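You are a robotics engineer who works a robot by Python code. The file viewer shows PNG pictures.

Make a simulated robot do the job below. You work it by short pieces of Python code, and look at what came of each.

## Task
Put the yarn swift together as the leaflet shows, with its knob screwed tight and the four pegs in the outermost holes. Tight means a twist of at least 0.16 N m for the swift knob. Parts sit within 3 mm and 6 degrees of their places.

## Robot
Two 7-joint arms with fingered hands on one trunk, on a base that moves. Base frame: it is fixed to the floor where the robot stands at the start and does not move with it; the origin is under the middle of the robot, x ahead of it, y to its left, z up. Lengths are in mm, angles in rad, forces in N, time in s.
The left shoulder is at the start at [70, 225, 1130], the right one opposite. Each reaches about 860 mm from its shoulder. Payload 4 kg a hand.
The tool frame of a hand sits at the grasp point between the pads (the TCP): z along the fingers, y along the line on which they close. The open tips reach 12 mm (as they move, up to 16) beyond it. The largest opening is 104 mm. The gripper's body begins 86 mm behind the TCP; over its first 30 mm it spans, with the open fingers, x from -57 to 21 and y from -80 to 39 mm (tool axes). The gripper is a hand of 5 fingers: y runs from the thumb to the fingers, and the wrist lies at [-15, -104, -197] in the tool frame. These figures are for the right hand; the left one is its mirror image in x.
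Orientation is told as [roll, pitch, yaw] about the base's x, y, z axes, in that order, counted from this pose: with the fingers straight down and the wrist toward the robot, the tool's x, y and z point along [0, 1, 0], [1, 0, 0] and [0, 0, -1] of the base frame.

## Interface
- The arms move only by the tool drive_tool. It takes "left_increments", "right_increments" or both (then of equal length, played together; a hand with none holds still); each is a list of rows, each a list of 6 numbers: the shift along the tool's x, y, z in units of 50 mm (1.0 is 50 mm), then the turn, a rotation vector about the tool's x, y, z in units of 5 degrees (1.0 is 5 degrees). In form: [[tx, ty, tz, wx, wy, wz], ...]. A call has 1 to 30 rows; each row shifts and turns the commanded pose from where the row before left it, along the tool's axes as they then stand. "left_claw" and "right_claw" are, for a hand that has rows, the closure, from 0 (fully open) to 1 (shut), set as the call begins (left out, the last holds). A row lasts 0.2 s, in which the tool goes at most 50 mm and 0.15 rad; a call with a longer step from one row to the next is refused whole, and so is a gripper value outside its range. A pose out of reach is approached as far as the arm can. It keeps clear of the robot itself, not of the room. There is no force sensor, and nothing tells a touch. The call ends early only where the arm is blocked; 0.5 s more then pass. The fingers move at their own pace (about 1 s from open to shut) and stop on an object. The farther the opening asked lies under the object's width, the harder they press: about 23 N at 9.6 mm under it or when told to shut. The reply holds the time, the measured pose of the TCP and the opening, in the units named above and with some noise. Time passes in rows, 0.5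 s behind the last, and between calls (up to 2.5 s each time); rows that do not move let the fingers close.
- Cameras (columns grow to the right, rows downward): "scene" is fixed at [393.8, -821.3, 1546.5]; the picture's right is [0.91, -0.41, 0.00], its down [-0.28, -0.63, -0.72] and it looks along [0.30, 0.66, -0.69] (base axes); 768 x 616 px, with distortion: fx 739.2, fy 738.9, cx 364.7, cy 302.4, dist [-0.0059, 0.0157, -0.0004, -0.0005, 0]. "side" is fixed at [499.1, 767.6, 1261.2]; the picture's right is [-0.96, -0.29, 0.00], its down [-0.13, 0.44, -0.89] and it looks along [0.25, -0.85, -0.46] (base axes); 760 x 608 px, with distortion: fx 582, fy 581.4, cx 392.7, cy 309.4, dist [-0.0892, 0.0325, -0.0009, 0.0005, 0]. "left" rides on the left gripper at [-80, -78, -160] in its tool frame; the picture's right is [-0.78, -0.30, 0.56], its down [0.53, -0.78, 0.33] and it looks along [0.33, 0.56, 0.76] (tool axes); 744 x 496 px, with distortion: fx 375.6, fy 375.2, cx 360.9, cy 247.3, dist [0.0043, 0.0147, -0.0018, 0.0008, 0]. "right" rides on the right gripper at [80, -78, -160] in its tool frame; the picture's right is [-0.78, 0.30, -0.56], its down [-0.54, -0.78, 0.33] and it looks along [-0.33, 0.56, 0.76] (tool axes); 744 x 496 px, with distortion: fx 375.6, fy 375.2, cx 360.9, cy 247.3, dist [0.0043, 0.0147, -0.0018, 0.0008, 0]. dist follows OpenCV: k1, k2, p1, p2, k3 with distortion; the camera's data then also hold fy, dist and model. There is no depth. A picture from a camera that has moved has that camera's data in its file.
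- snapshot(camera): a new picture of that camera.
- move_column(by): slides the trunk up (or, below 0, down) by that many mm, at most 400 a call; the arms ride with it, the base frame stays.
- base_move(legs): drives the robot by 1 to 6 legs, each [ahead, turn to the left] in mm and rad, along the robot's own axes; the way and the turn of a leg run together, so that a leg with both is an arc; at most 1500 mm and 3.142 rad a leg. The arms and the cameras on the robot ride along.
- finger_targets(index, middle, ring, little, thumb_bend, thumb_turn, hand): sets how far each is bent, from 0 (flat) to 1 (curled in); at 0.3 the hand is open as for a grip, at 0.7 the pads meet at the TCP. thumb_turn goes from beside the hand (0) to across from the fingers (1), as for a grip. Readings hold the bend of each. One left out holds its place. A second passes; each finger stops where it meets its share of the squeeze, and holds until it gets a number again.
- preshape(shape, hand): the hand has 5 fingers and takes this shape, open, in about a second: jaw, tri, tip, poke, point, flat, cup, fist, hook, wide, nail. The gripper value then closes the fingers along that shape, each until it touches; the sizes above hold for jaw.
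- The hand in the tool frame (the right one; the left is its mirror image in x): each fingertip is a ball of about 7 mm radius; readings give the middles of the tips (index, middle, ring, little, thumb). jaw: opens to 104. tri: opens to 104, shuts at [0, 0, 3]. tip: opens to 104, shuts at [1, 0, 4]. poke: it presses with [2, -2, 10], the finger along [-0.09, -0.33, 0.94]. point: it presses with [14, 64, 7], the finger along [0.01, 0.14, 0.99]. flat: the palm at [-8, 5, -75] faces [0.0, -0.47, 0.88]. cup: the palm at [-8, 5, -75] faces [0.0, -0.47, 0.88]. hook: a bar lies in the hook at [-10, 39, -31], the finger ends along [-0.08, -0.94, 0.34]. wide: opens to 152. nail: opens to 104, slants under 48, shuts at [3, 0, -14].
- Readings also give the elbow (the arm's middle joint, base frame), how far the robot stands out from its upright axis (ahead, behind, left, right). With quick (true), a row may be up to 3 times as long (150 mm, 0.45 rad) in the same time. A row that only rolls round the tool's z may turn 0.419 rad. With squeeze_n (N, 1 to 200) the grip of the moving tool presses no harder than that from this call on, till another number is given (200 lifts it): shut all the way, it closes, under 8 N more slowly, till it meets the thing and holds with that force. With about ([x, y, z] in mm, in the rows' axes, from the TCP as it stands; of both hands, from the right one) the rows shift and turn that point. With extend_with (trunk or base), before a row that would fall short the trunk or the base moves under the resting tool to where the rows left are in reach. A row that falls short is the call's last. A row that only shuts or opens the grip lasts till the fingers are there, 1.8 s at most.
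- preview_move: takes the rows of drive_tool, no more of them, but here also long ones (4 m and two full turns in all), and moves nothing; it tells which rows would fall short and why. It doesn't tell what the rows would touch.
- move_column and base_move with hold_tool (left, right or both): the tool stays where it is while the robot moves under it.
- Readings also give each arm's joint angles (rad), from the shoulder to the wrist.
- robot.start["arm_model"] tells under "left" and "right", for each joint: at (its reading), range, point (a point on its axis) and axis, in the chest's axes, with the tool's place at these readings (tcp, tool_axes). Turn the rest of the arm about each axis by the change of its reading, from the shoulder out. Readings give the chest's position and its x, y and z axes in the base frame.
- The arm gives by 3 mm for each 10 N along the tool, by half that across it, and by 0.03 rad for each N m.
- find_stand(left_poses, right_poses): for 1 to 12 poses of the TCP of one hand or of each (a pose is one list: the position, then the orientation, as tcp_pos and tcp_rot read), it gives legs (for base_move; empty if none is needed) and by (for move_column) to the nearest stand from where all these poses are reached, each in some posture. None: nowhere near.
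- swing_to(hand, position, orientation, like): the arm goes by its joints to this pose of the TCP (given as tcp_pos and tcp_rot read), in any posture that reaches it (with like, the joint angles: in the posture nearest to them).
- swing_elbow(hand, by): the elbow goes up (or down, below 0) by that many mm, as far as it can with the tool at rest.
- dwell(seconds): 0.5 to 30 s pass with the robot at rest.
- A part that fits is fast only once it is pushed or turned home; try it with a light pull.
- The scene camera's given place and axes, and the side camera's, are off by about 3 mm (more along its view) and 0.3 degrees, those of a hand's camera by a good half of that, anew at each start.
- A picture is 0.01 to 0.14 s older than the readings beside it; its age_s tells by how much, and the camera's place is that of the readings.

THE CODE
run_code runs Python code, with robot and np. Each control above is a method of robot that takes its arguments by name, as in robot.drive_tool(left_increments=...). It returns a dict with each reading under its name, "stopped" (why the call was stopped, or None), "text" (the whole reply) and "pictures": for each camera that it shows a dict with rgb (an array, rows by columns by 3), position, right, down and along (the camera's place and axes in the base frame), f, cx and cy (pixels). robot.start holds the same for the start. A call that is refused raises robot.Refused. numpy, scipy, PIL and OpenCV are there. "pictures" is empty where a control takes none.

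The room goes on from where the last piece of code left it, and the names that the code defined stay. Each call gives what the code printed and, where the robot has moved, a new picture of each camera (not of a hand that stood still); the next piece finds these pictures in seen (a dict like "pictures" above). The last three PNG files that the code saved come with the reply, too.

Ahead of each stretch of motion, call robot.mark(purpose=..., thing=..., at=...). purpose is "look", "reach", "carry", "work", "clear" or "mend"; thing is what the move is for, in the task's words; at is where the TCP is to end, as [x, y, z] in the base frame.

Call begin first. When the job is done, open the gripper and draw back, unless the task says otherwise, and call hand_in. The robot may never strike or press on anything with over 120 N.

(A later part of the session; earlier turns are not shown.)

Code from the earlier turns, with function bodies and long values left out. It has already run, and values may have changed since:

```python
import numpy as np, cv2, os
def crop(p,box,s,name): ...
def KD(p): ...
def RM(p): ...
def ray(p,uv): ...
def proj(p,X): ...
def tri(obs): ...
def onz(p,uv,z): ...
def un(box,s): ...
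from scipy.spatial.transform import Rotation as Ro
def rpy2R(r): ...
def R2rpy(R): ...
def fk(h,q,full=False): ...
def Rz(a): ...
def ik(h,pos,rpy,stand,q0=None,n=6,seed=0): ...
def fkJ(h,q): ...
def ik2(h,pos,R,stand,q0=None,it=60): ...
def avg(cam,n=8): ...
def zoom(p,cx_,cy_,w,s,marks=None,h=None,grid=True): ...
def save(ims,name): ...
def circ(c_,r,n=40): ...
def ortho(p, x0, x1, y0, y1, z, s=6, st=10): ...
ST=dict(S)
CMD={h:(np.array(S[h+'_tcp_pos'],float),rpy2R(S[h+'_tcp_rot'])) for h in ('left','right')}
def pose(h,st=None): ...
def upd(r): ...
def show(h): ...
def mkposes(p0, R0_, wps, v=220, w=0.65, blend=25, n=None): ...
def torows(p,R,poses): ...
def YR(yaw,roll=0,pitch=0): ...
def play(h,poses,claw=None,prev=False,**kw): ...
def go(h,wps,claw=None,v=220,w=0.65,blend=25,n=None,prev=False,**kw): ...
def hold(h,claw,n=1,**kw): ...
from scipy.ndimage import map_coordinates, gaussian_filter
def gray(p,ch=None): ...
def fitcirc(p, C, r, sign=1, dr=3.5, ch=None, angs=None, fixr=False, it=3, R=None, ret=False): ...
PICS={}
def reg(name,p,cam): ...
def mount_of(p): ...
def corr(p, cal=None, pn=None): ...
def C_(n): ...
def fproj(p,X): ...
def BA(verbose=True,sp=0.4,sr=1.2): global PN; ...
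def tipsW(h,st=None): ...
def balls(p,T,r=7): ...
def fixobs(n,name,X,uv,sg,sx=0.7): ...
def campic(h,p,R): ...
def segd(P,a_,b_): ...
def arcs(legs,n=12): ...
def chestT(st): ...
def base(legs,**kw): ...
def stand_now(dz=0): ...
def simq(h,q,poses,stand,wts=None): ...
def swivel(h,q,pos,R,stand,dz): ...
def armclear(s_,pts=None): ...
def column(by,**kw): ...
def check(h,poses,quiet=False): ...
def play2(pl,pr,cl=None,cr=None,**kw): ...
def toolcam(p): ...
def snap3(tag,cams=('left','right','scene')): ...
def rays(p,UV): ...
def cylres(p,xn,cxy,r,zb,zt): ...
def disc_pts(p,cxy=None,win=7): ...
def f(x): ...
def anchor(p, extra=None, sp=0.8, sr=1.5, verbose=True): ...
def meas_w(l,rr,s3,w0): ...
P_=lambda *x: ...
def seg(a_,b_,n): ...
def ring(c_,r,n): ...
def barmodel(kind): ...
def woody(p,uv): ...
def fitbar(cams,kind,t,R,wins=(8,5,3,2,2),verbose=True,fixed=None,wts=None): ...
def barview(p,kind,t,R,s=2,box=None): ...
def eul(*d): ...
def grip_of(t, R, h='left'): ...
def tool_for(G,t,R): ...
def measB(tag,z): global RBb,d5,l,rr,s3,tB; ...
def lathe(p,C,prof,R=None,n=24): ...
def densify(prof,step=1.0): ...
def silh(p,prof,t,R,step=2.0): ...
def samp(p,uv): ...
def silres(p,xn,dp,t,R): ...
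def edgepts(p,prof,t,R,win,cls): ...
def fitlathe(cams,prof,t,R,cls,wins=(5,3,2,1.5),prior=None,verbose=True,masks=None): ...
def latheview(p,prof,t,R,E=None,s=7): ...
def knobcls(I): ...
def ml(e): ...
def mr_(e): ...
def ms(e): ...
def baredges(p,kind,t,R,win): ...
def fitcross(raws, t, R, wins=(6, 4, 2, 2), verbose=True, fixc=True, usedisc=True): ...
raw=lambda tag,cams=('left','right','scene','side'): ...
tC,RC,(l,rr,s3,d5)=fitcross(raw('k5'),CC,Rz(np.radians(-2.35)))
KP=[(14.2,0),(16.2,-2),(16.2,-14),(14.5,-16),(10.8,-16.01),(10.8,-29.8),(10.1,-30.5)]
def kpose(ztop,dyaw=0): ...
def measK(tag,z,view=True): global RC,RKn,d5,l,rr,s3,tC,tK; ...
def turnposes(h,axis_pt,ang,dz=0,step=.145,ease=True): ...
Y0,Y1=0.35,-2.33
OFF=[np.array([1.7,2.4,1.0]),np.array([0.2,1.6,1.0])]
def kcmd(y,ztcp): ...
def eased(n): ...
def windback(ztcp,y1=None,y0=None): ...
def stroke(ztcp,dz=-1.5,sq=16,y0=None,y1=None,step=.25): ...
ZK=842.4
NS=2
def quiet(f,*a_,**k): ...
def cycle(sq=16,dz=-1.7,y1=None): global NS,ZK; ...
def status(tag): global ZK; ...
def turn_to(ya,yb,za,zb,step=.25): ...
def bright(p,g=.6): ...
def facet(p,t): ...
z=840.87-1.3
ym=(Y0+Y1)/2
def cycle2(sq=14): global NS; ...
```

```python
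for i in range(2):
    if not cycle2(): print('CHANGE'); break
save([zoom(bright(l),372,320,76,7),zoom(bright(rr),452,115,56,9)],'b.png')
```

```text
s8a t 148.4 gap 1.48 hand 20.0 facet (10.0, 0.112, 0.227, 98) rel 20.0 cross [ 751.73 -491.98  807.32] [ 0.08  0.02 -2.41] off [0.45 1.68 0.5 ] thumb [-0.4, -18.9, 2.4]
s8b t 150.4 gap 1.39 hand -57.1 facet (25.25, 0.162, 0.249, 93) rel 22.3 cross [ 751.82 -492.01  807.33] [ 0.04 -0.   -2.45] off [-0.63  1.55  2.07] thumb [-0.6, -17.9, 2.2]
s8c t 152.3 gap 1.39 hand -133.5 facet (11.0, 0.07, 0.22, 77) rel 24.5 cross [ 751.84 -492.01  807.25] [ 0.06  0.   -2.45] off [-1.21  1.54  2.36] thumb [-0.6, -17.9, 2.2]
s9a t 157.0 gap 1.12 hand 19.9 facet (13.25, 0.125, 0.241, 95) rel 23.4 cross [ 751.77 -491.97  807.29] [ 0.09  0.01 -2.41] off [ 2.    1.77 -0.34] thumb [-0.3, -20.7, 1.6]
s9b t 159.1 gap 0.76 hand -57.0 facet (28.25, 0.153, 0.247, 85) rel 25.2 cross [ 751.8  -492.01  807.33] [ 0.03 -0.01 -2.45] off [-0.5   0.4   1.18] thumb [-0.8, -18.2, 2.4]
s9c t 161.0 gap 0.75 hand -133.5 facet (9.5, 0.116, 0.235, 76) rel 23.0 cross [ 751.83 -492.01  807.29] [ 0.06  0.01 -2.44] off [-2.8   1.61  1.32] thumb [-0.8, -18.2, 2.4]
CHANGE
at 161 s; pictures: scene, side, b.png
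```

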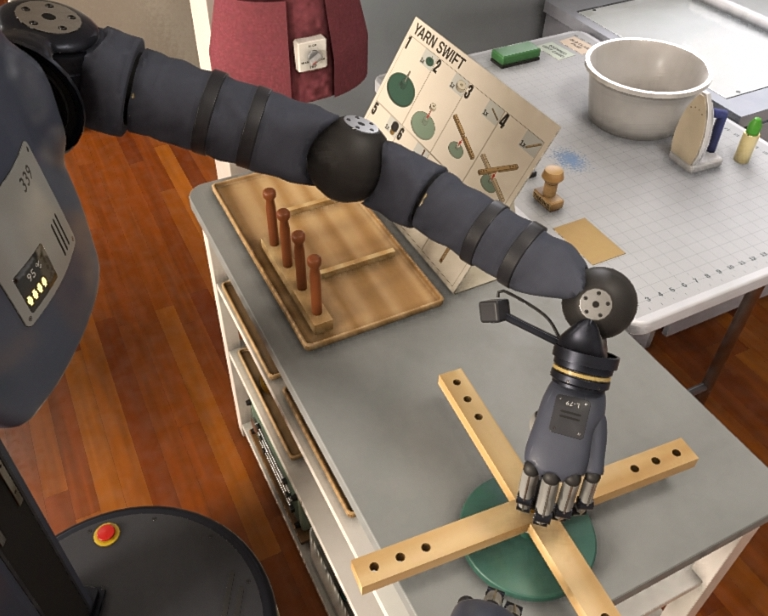

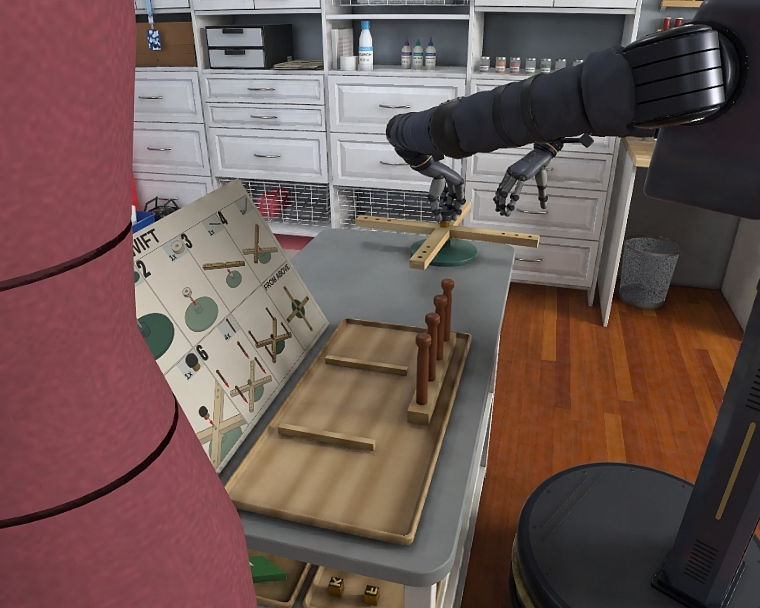

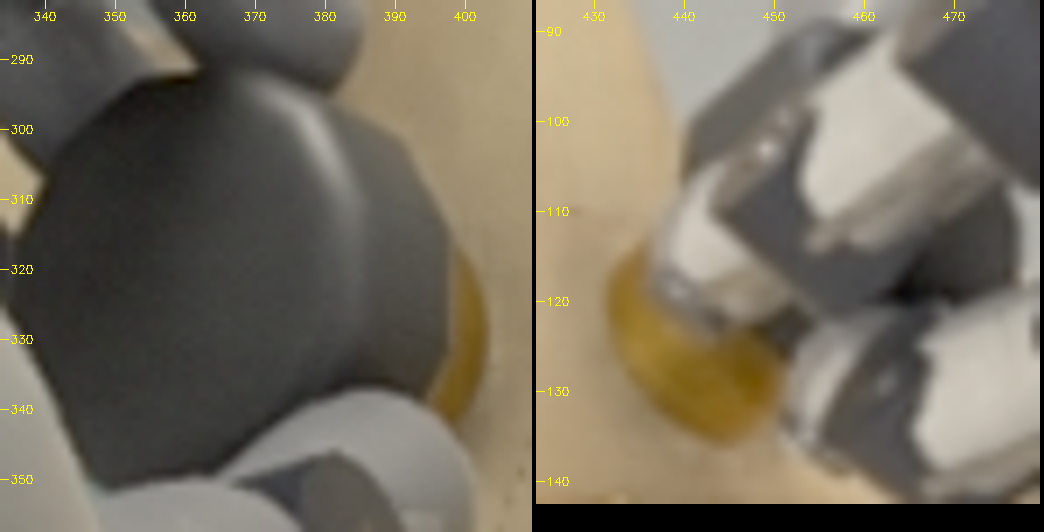

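```python
OFF[1]=np.array([-1.4,1.8,1.2]); OFF[0]=np.array([.9,1.8,.7])
def torque_hint():
    p,R=pose('left'); return np.round(Ro.from_matrix(R@CMD['left'][1].T).as_rotvec(),4).tolist(), np.array(ST['left_fingertips'])[[0,1,4]].tolist()
def cycle4(sq=16,nseg=4,press=2.5):
    global NS,ZS
    NS+=1; ycur=R2rpy(CMD['left'][1])[2]; z=ZK-1.5; ZS=z
    ps=windback(z,ycur); quiet(play,'left',[ps[0]]+ps,claw=0.55)
    quiet(play,'left',[kcmd(Y0,z)]*2,claw=0.82,squeeze_n=sq)
    r0=status('s%da'%NS); rp=r0; ys=np.linspace(Y0,Y1,nseg+1)
    if abs(r0[1]+2.43)>1.5: return False
    for k in range(nseg):
        turn_to(ys[k],ys[k+1],z if k==0 else z-press,z-press); r1=status('s%d%s'%(NS,'bcdefg'[k])); print('   ',torque_hint())
        if abs(r1[1]-r0[1])>1.5 or abs((r1[0]-rp[0]-.8+15)%30-15)>4: return False
        rp=r1
    return True
print(cycle4())
save([zoom(bright(l),372,320,76,7),zoom(bright(rr),452,115,56,9)],'b.png')
```

```text
s10a t 165.5 gap 0.42 hand 19.8 facet (9.0, 0.12, 0.253, 99) rel 19.2 cross [ 751.75 -491.96  807.28] [ 0.13  0.01 -2.42] off [ 0.68  2.07 -0.57] thumb [-2.1, -18.8, 1.8]
s10b t 167.0 gap 0.59 hand -18.5 facet (1.0, 0.113, 0.252, 96) rel 19.5 cross [ 751.72 -491.99  807.36] [ 0.06 -0.   -2.44] off [0.25 1.9  1.95] thumb [-1.6, -18.3, 1.4]
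    ([-0.0003, -0.0041, -0.008], [[-5.9, 20.5, 4.1], [10.7, 21.6, 3.3], [-1.6, -18.3, 1.4]])
s10c t 168.5 gap 0.31 hand -56.8 facet (1.5, 0.093, 0.229, 79) rel 28.3 cross [ 751.81 -492.    807.32] [ 0.05  0.   -2.44] off [0.64 1.63 2.5 ] thumb [-3.3, -18.3, 2.6]
    ([-0.0053, -0.0047, -0.007], [[-5.9, 20.5, 4.1], [11.2, 20.3, 2.9], [-3.3, -18.3, 2.6]])
False
at 168 s; pictures: scene, left, side, b.png
```

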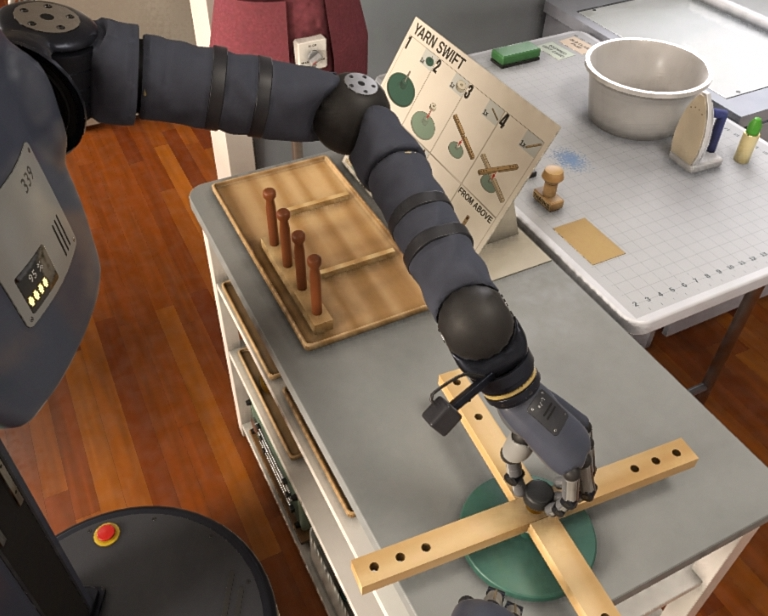

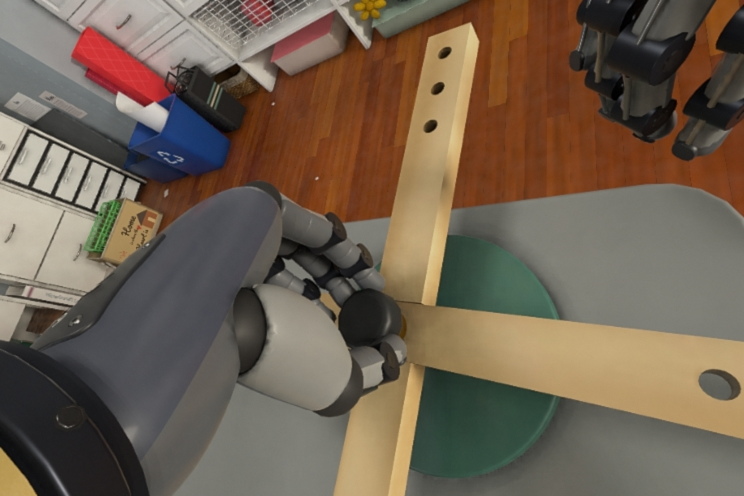

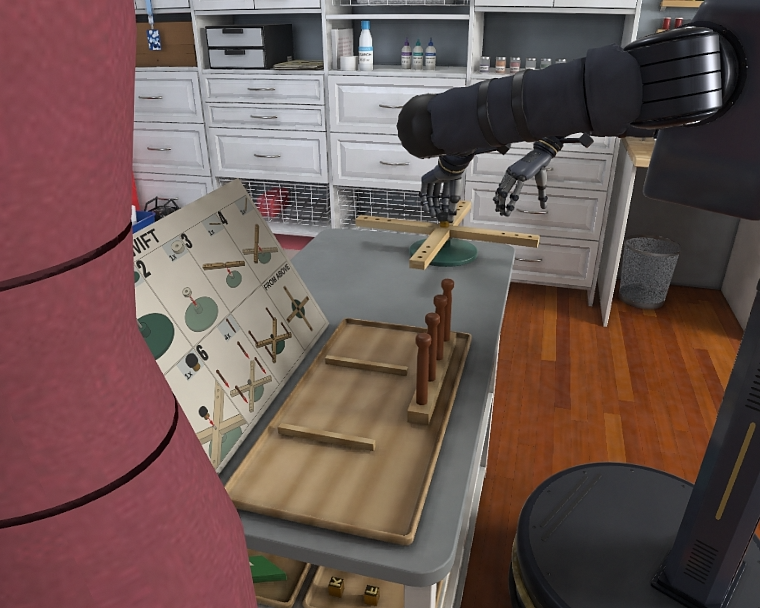

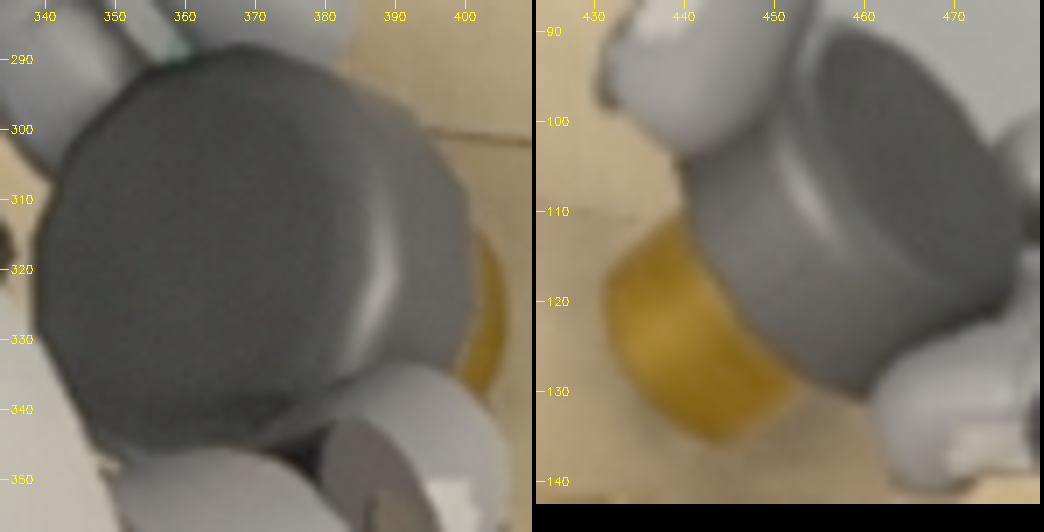

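```python
yc=R2rpy(CMD['left'][1])[2]
quiet(play,'left',[kcmd(yc,ZS-2.5)],claw=1.0,squeeze_n=200)
ims=[]
for k in range(2):
    quiet(play,'left',[kcmd(yc-d_,ZS-3) for d_ in (.07,.15,.2)]); yc-=.2
    r1=status('s10%s'%'de'[k]); print('   ',torque_hint(),ST['left_opening']); ims.append(zoom(bright(l),372,320,90,6))
    if abs(r1[1]+2.43)>3: break
save(ims+[zoom(bright(rr),452,115,60,7)],'b.png')
```

```text
s10d t 170.0 gap 0.29 hand -67.9 facet (23.5, 0.184, 0.275, 80) rel 1.4 cross [ 751.8  -492.03  807.37] [ 0.01 -0.01 -2.46] off [-0.32  1.21  3.16] thumb [-2.8, -18.0, 2.7]
    ([-0.0037, -0.0015, -0.001], [[-5.9, 20.5, 4.1], [12.1, 19.8, 3.5], [-2.8, -18.0, 2.7]]) 22.3
s10e t 170.9 gap 0.18 hand -79.1 facet (11.25, 0.128, 0.238, 78) rel 0.3 cross [ 751.76 -492.08  807.42] [-0.01 -0.01 -2.47] off [-1.    0.98  3.15] thumb [-3.0, -16.5, 1.8]
    ([-0.0108, -0.002, 0.006], [[-5.6, 19.0, 3.3], [12.1, 19.8, 3.5], [-3.0, -16.5, 1.8]]) 22.2
at 171 s; pictures: scene, left, side, b.png
```

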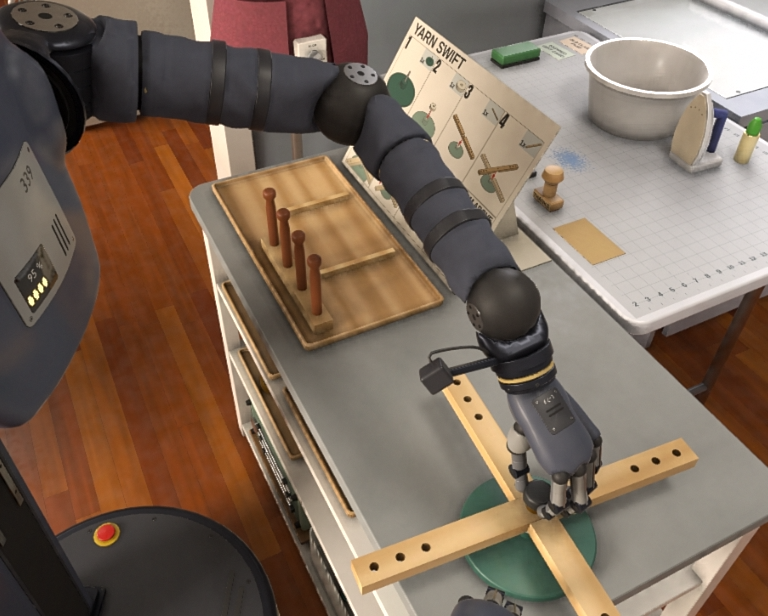

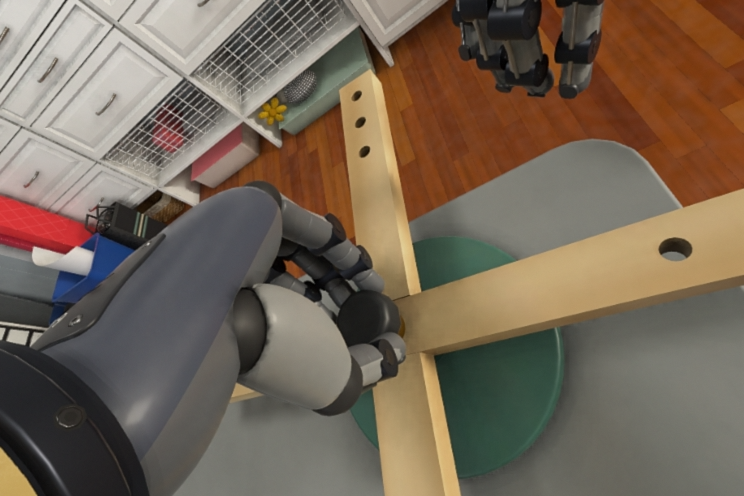

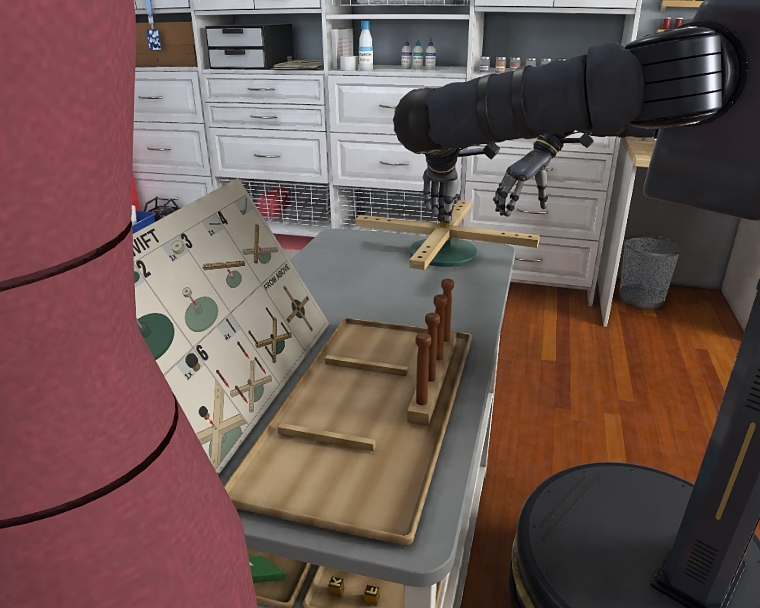

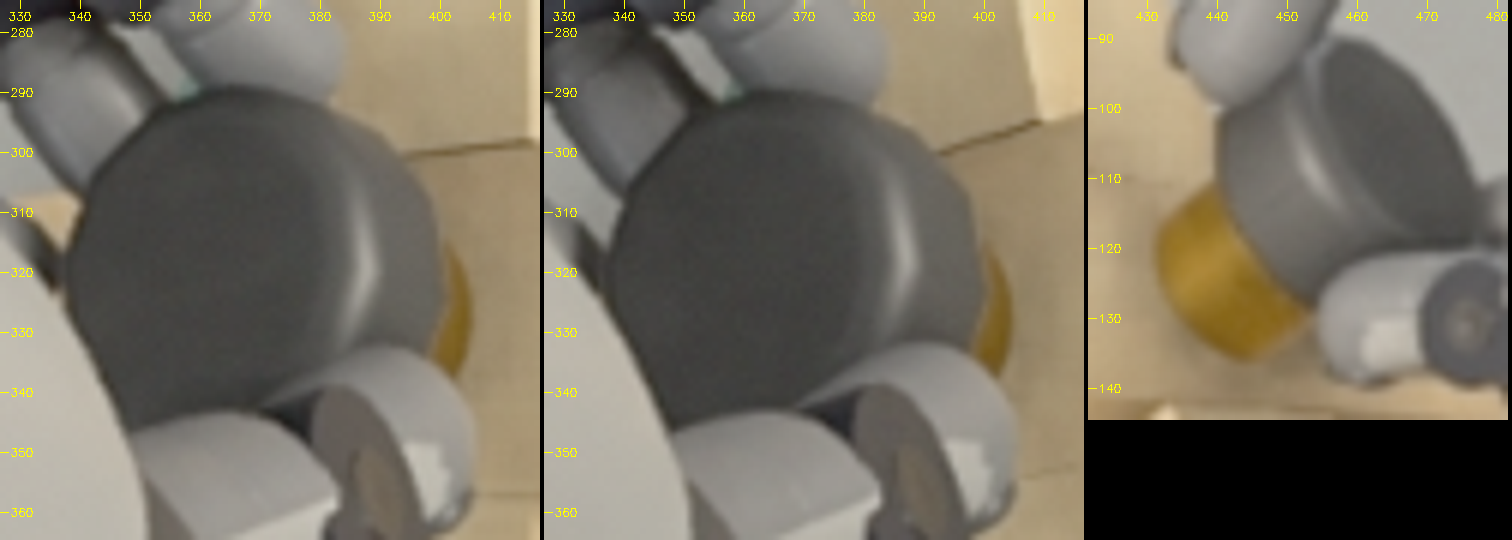

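```python
def discview(tag,cam='left',n=1):
    _,_,(lx,)=quiet(fitcross,raw(tag,(cam,)),tC,RC)
    im=ortho(lx,668,836,-576,-408,755,3,st=1000).astype(float)[...,1]
    hp=gaussian_filter(im,1.5)-gaussian_filter(im,9); return np.clip(128+hp*45,0,255).astype(np.uint8)
save([np.dstack([discview(t_)]*3) for t_ in ('s9b','s10c','s10e')],'a.png')
save([np.dstack([discview(t_,'scene')]*3) for t_ in ('s9b','s10c','s10e')],'b.png')
```

```text
at 171 s; pictures: a.png, b.png
```

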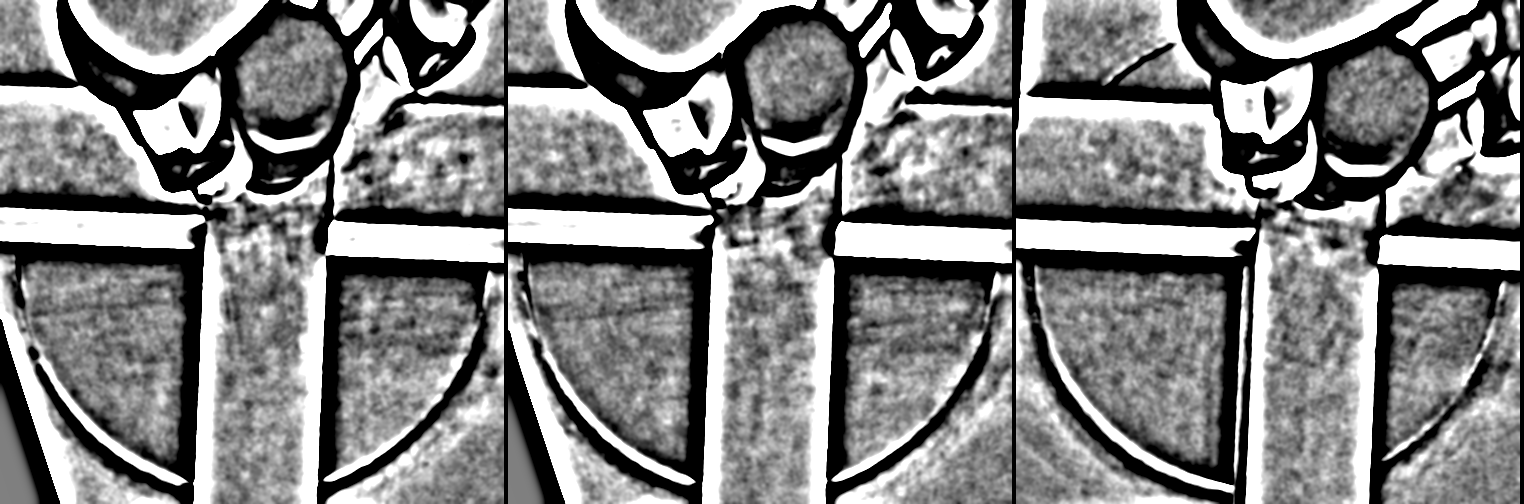

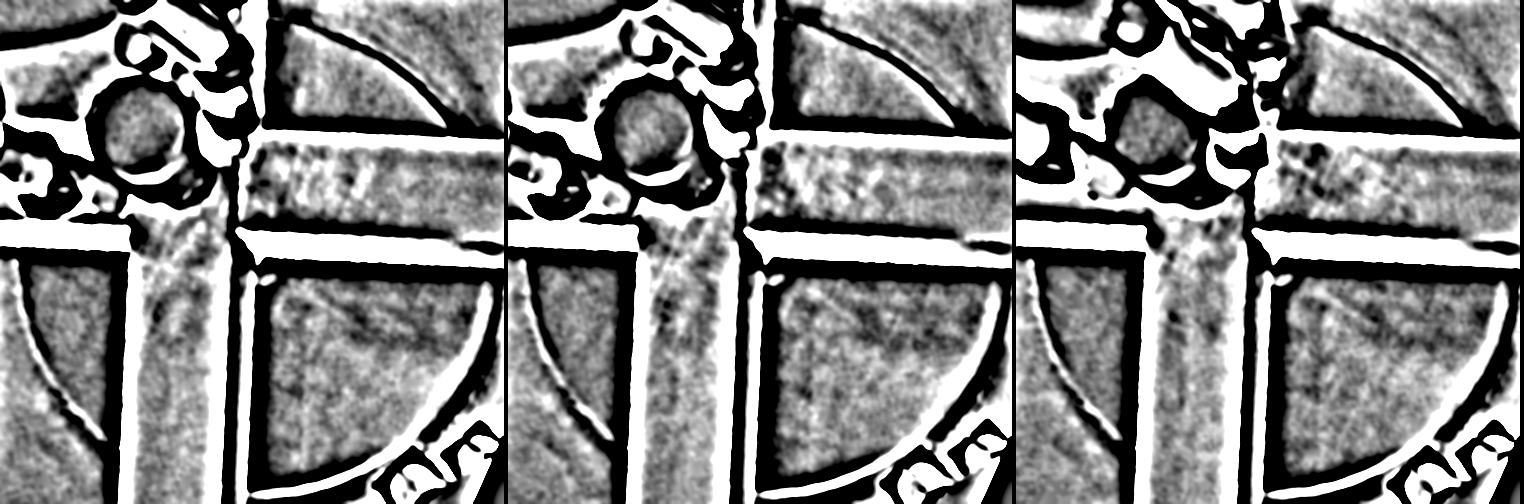

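```python
ims=[]
for k in range(2):
    quiet(play,'left',[kcmd(yc-d_,ZS-4) for d_ in (.07,.15,.2)]); yc-=.2
    r1=status('s10%s'%'fg'[k]); print('   cmd',round(np.degrees(yc),2),torque_hint(),ST['left_opening']); ims.append(zoom(bright(l),372,320,90,6))
    if abs(r1[1]+2.43)>3: break
save(ims+[zoom(bright(rr),452,115,60,7)],'b.png')
```

```text
s10f t 171.9 gap 0.2 hand -91.0 facet (11.5, 0.154, 0.252, 69) rel 12.5 cross [ 751.87 -492.02  807.31] [ 0.02  0.01 -2.46] off [-4.25  0.48  3.78] thumb [-3.0, -16.5, 1.8]
   cmd -91.1 ([-0.006, 0.0021, -0.005], [[-6.0, 17.4, 3.7], [12.0, 20.9, 4.2], [-3.0, -16.5, 1.8]]) 21.5
s10g t 172.9 gap 0.37 hand -102.7 facet (15.75, 0.183, 0.258, 60) rel 28.4 cross [ 751.82 -492.06  807.36] [ 0.02 -0.01 -2.47] off [-7.51  1.74  3.36] thumb [-3.4, -15.0, 2.6]
   cmd -102.56 ([-0.0117, 0.0026, -0.006], [[-7.4, 12.1, 1.7], [10.9, 21.4, 3.1], [-3.4, -15.0, 2.6]]) 21.5
at 173 s; pictures: scene, left, side, b.png
```

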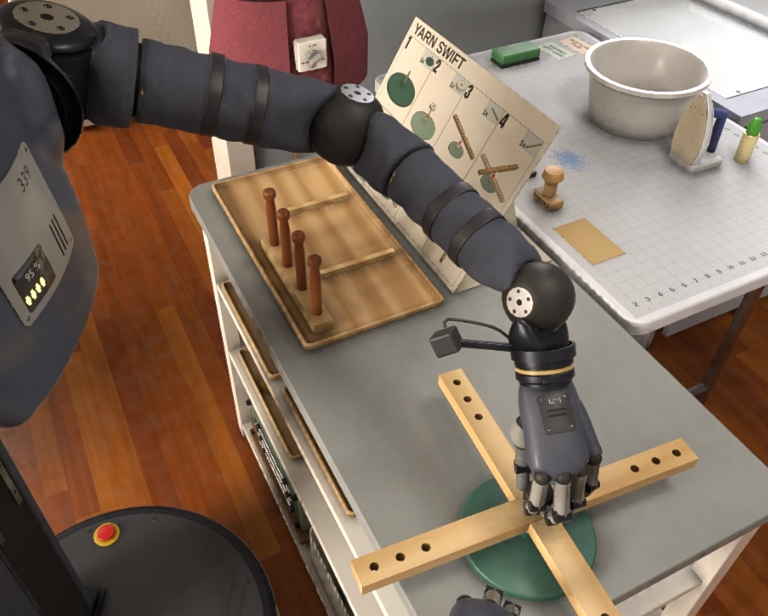

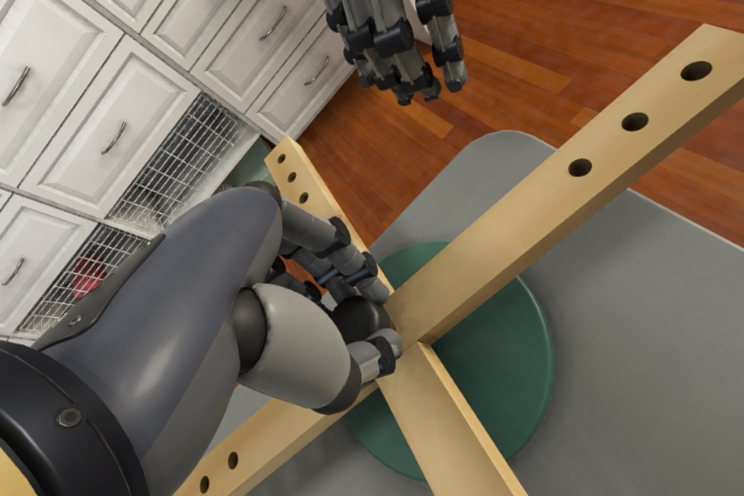

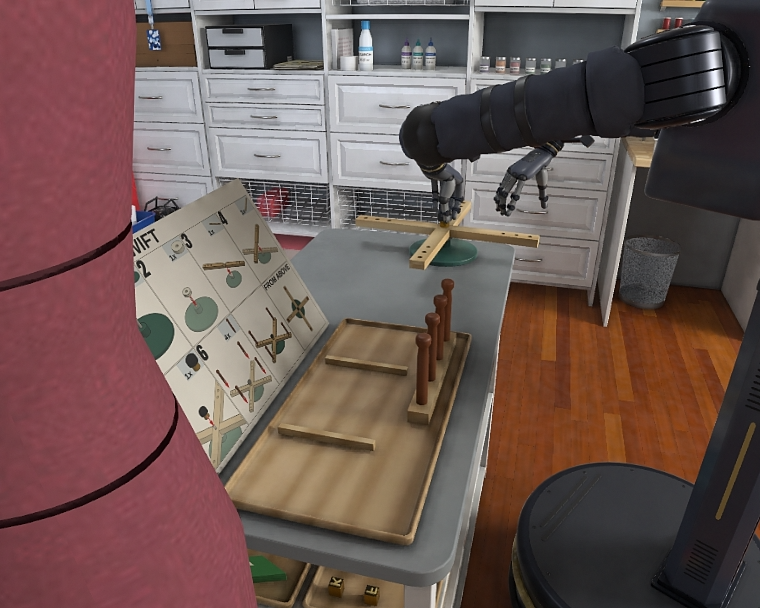

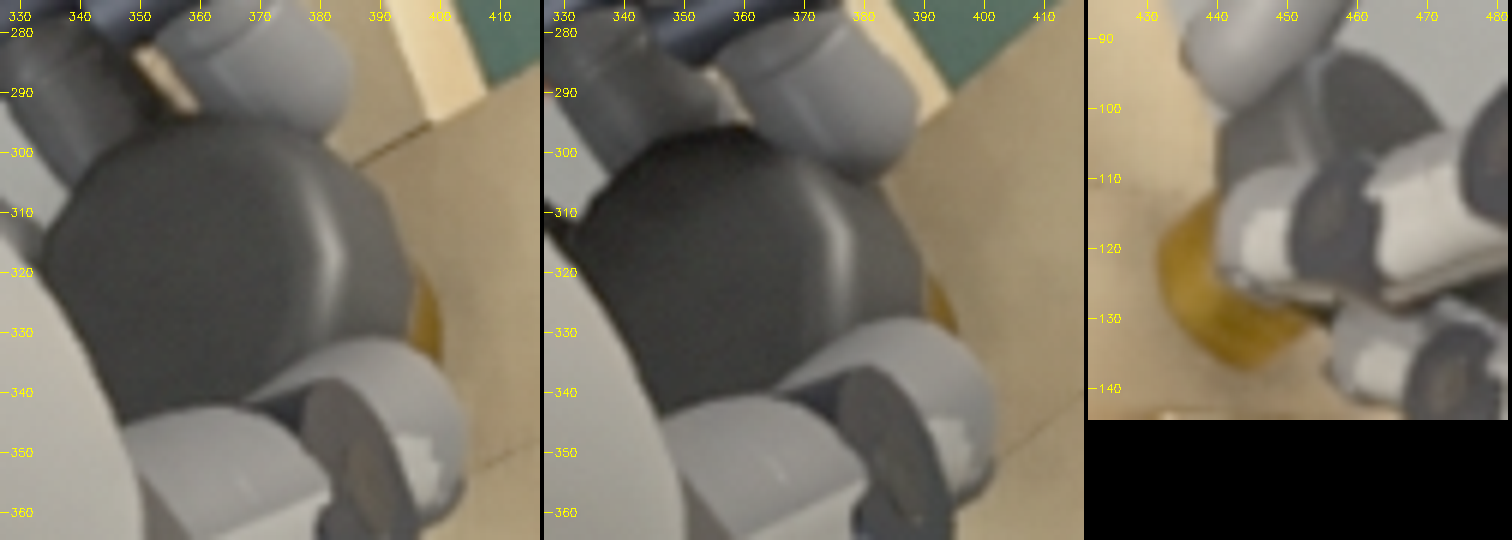

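```python
KT=np.array([2.0,1.6,0]); OFF[0]=np.array([.6,1.8,.7]); OFF[1]=np.array([-.8,1.8,1.2])
z=838.0-2.2
ps=[kcmd(yc,z)]*3+[kcmd(yc+(-.45-yc)*u,z) for u in eased(7)]
quiet(play,'left',ps,claw=0.55); yc=-.45
status('s11o'); print('   cmd',round(np.degrees(yc),2),torque_hint()); ims=[zoom(bright(l),372,320,90,4)]
quiet(play,'left',[kcmd(yc,z)]*2,claw=0.86,squeeze_n=200)
status('s11a'); print('   cmd',round(np.degrees(yc),2),torque_hint(),ST['left_opening']); ims.append(zoom(bright(l),372,320,90,4))
for k in range(2):
    quiet(play,'left',[kcmd(yc-d_,z) for d_ in (.06,.12,.16)]); yc-=.16
    r1=status('s11%s'%'bc'[k]); print('   cmd',round(np.degrees(yc),2),torque_hint(),ST['left_opening']); ims.append(zoom(bright(l),372,320,90,4))
save(ims,'b.png')
```

```text
s11o t 175.3 gap 0.25 hand -25.7 facet (11.75, 0.088, 0.223, 100) rel 7.5 cross [ 751.77 -492.    807.31] [ 0.05  0.   -2.46] off [0.39 0.79 0.36] thumb [-0.5, -30.9, 3.0]
   cmd -25.78 ([-0.0054, 0.0004, -0.004], [[-6.4, 30.8, 4.4], [11.3, 29.7, 3.8], [-0.5, -30.9, 3.0]])
s11a t 176.5 gap 0.4 hand -25.9 facet (12.75, 0.121, 0.226, 94) rel 8.7 cross [ 751.75 -492.01  807.34] [ 0.05  0.   -2.45] off [-0.01  0.9   0.33] thumb [0.4, -19.0, 2.7]
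   cmd -25.78 ([-0.0054, -0.0018, -0.01], [[-6.8, 21.1, 4.6], [11.5, 21.3, 4.5], [0.4, -19.0, 2.7]]) 23.3
s11b t 177.5 gap 0.19 hand -34.8 facet (11.25, 0.184, 0.261, 87) rel 16.0 cross [ 751.76 -492.04  807.36] [ 0.01 -0.01 -2.47] off [0.58 1.68 0.4 ] thumb [-3.8, -19.9, 2.9]
   cmd -34.95 ([-0.0056, -0.001, -0.003], [[-6.8, 21.1, 4.6], [12.1, 20.5, 4.9], [-3.8, -19.9, 2.9]]) 23.2
s11c t 178.4 gap 0.33 hand -43.4 facet (11.0, 0.136, 0.278, 77) rel 24.4 cross [ 751.8  -492.02  807.33] [ 0.05 -0.01 -2.48] off [0.98 2.16 0.5 ] thumb [-5.3, -18.1, 2.2]
   cmd -44.12 ([-0.002, -0.005, 0.004], [[-6.8, 21.1, 4.6], [11.9, 19.7, 4.4], [-5.3, -18.1, 2.2]]) 22.6
at 178 s; pictures: scene, left, side, b.png
```

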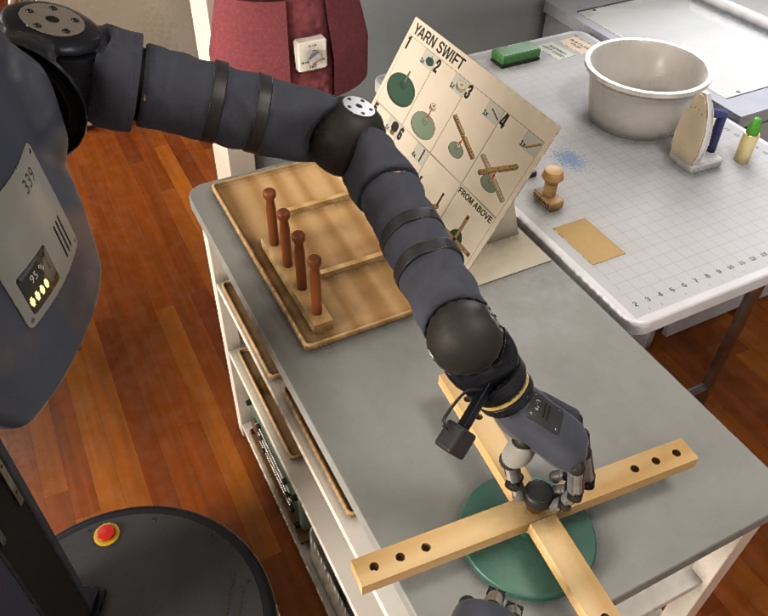

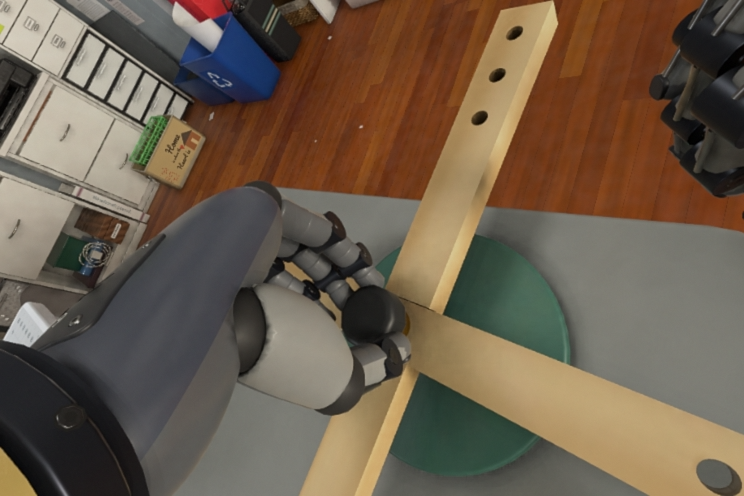

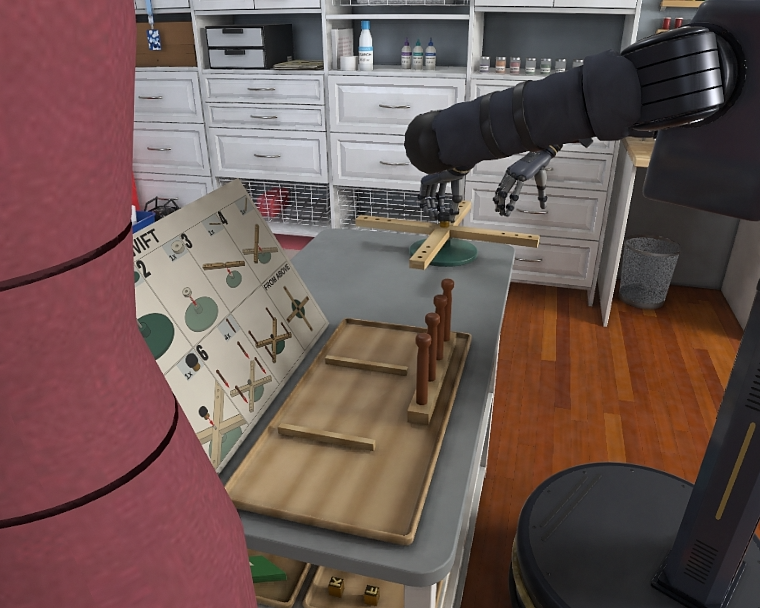

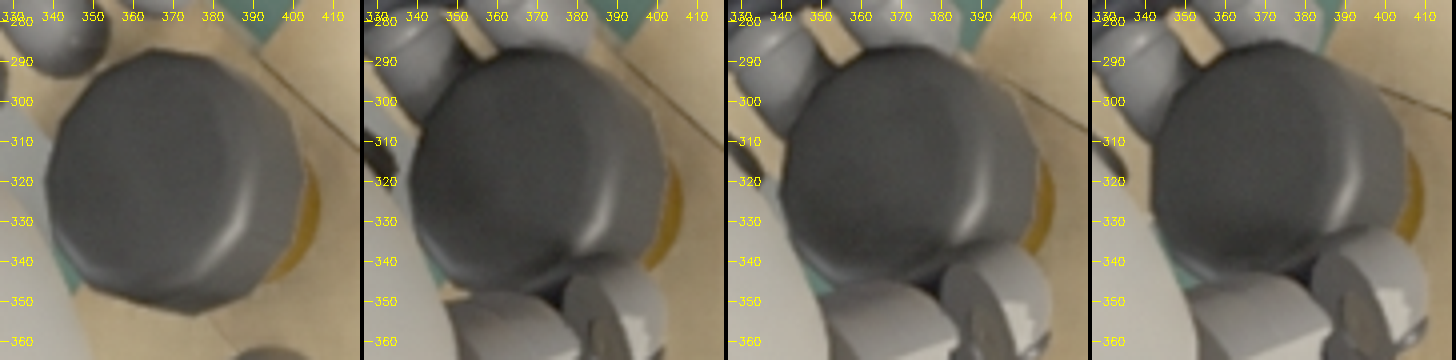

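```python
lk=corr(PICS['k4left']); sk=corr(PICS['k1scene']); dk=corr(PICS['k6side'])
def pegcls(I):
    r_,g_,b_=I[...,0],I[...,1],I[...,2]; return (g_<0.60*r_)&(r_>35)&(b_<0.5*r_)
PP=[(6.5,0),(9.5,-1.5),(11.3,-4.5),(11.8,-8),(11.3,-12),(9.8,-16),(8.3,-19),(8.3,-24),(9.4,-45),(9.4,-108)]
PEG=[]
for i,(x,y) in enumerate([(649.5,117),(651.7,57),(654,-3),(656,-63)]):
    t_,R_,E=fitlathe([lk,sk,dk],PP,(x,y,872),np.eye(3),pegcls,prior=lambda t,R:R[:2,2]*100); PEG.append(t_)
    if i==1: save([latheview(p,PP,t_,R_,e,s=6) for p,e in zip([lk,sk,dk],E)],'a.png')
    if i==3: save([latheview(p,PP,t_,R_,e,s=8) for p,e in zip([lk,sk,dk],E)],'b.png')
HOLES={k:tC+RC@np.array(v) for k,v in {'A-':(0,-195,0),'B+':(195,0,0),'B-':(-195,0,0),'A+':(0,195,0)}.items()}; print(HOLES)
x0,y0,h0,z0=stand_now()
for hd in (h0,-.65,-.8,-.95):
  for z in (1190,1250):
    stn=(x0,y0,hd,z); out=[]
    for nm,p in [('p1',PEG[0]-[0,0,20]),('p4',PEG[3]-[0,0,20])]+[(k,v+[0,0,100]) for k,v in HOLES.items()]:
        ms_=[(ik2('left',p,YR(y),stn,q0=ST['left_joint angles'],it=40)[0],y) for y in (0,-.4,-.8,-1.2,-1.6,-2.0)]; m,y=max(ms_); out.append('%s %.2f@%.1f'%(nm,m,y))
    print(round(hd,2),z,out)
```

```text
lathe top [648.93 117.37 874.61] axis tilt deg [ 0.   -0.77] n [20, 37, 39] med 0.18
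lathe top [650.75  58.27 874.12] axis tilt deg [-1.91 -0.3 ] n [32, 43, 20] med 0.36
lathe top [652.67  -2.06 874.13] axis tilt deg [-2.14 -0.09] n [27, 46, 23] med 0.48
lathe top [657.19 -61.58 873.85] axis tilt deg [-0.21  0.05] n [60, 45, 36] med 0.22
{'A-': array([ 743.36, -686.84,  807.16]), 'B+': array([ 946.62, -500.46,  807.37]), 'B-': array([ 556.98, -483.59,  807.28]), 'A+': array([ 760.24, -297.21,  807.49])}
-0.46 1190 ['p1 0.62@-2.0', 'p4 0.41@-2.0', 'A- -0.35@-1.2', 'B+ -0.10@-0.4', 'B- 0.66@-1.6', 'A+ 0.90@-2.0']
-0.46 1250 ['p1 0.53@-1.2', 'p4 0.52@-2.0', 'A- -0.51@-0.8', 'B+ -0.16@-0.4', 'B- 0.65@-1.6', 'A+ 0.90@-2.0']
-0.65 1190 ['p1 0.40@-2.0', 'p4 0.34@-2.0', 'A- 0.28@-1.2', 'B+ 0.52@-0.4', 'B- 0.62@-2.0', 'A+ 0.74@-2.0']
-0.65 1250 ['p1 0.60@-1.6', 'p4 0.45@-2.0', 'A- 0.15@-0.8', 'B+ 0.42@-0.4', 'B- 0.69@-2.0', 'A+ 0.81@-2.0']
-0.8 1190 ['p1 0.44@-2.0', 'p4 0.31@-2.0', 'A- 0.60@-1.2', 'B+ 0.77@-0.4', 'B- 0.49@-2.0', 'A+ 0.63@-2.0']
-0.8 1250 ['p1 0.62@-2.0', 'p4 0.42@-2.0', 'A- 0.52@-1.2', 'B+ 0.69@-0.4', 'B- 0.56@-2.0', 'A+ 0.70@-2.0']
-0.95 1190 ['p1 0.41@-2.0', 'p4 0.31@-2.0', 'A- 0.85@-1.2', 'B+ 0.94@-0.8', 'B- 0.36@-2.0', 'A+ 0.54@-2.0']
-0.95 1250 ['p1 0.29@-2.0', 'p4 0.42@-2.0', 'A- 0.77@-1.2', 'B+ 0.88@-0.4', 'B- 0.43@-2.0', 'A+ 0.61@-2.0']
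at 178 s; pictures: a.png, b.png
```

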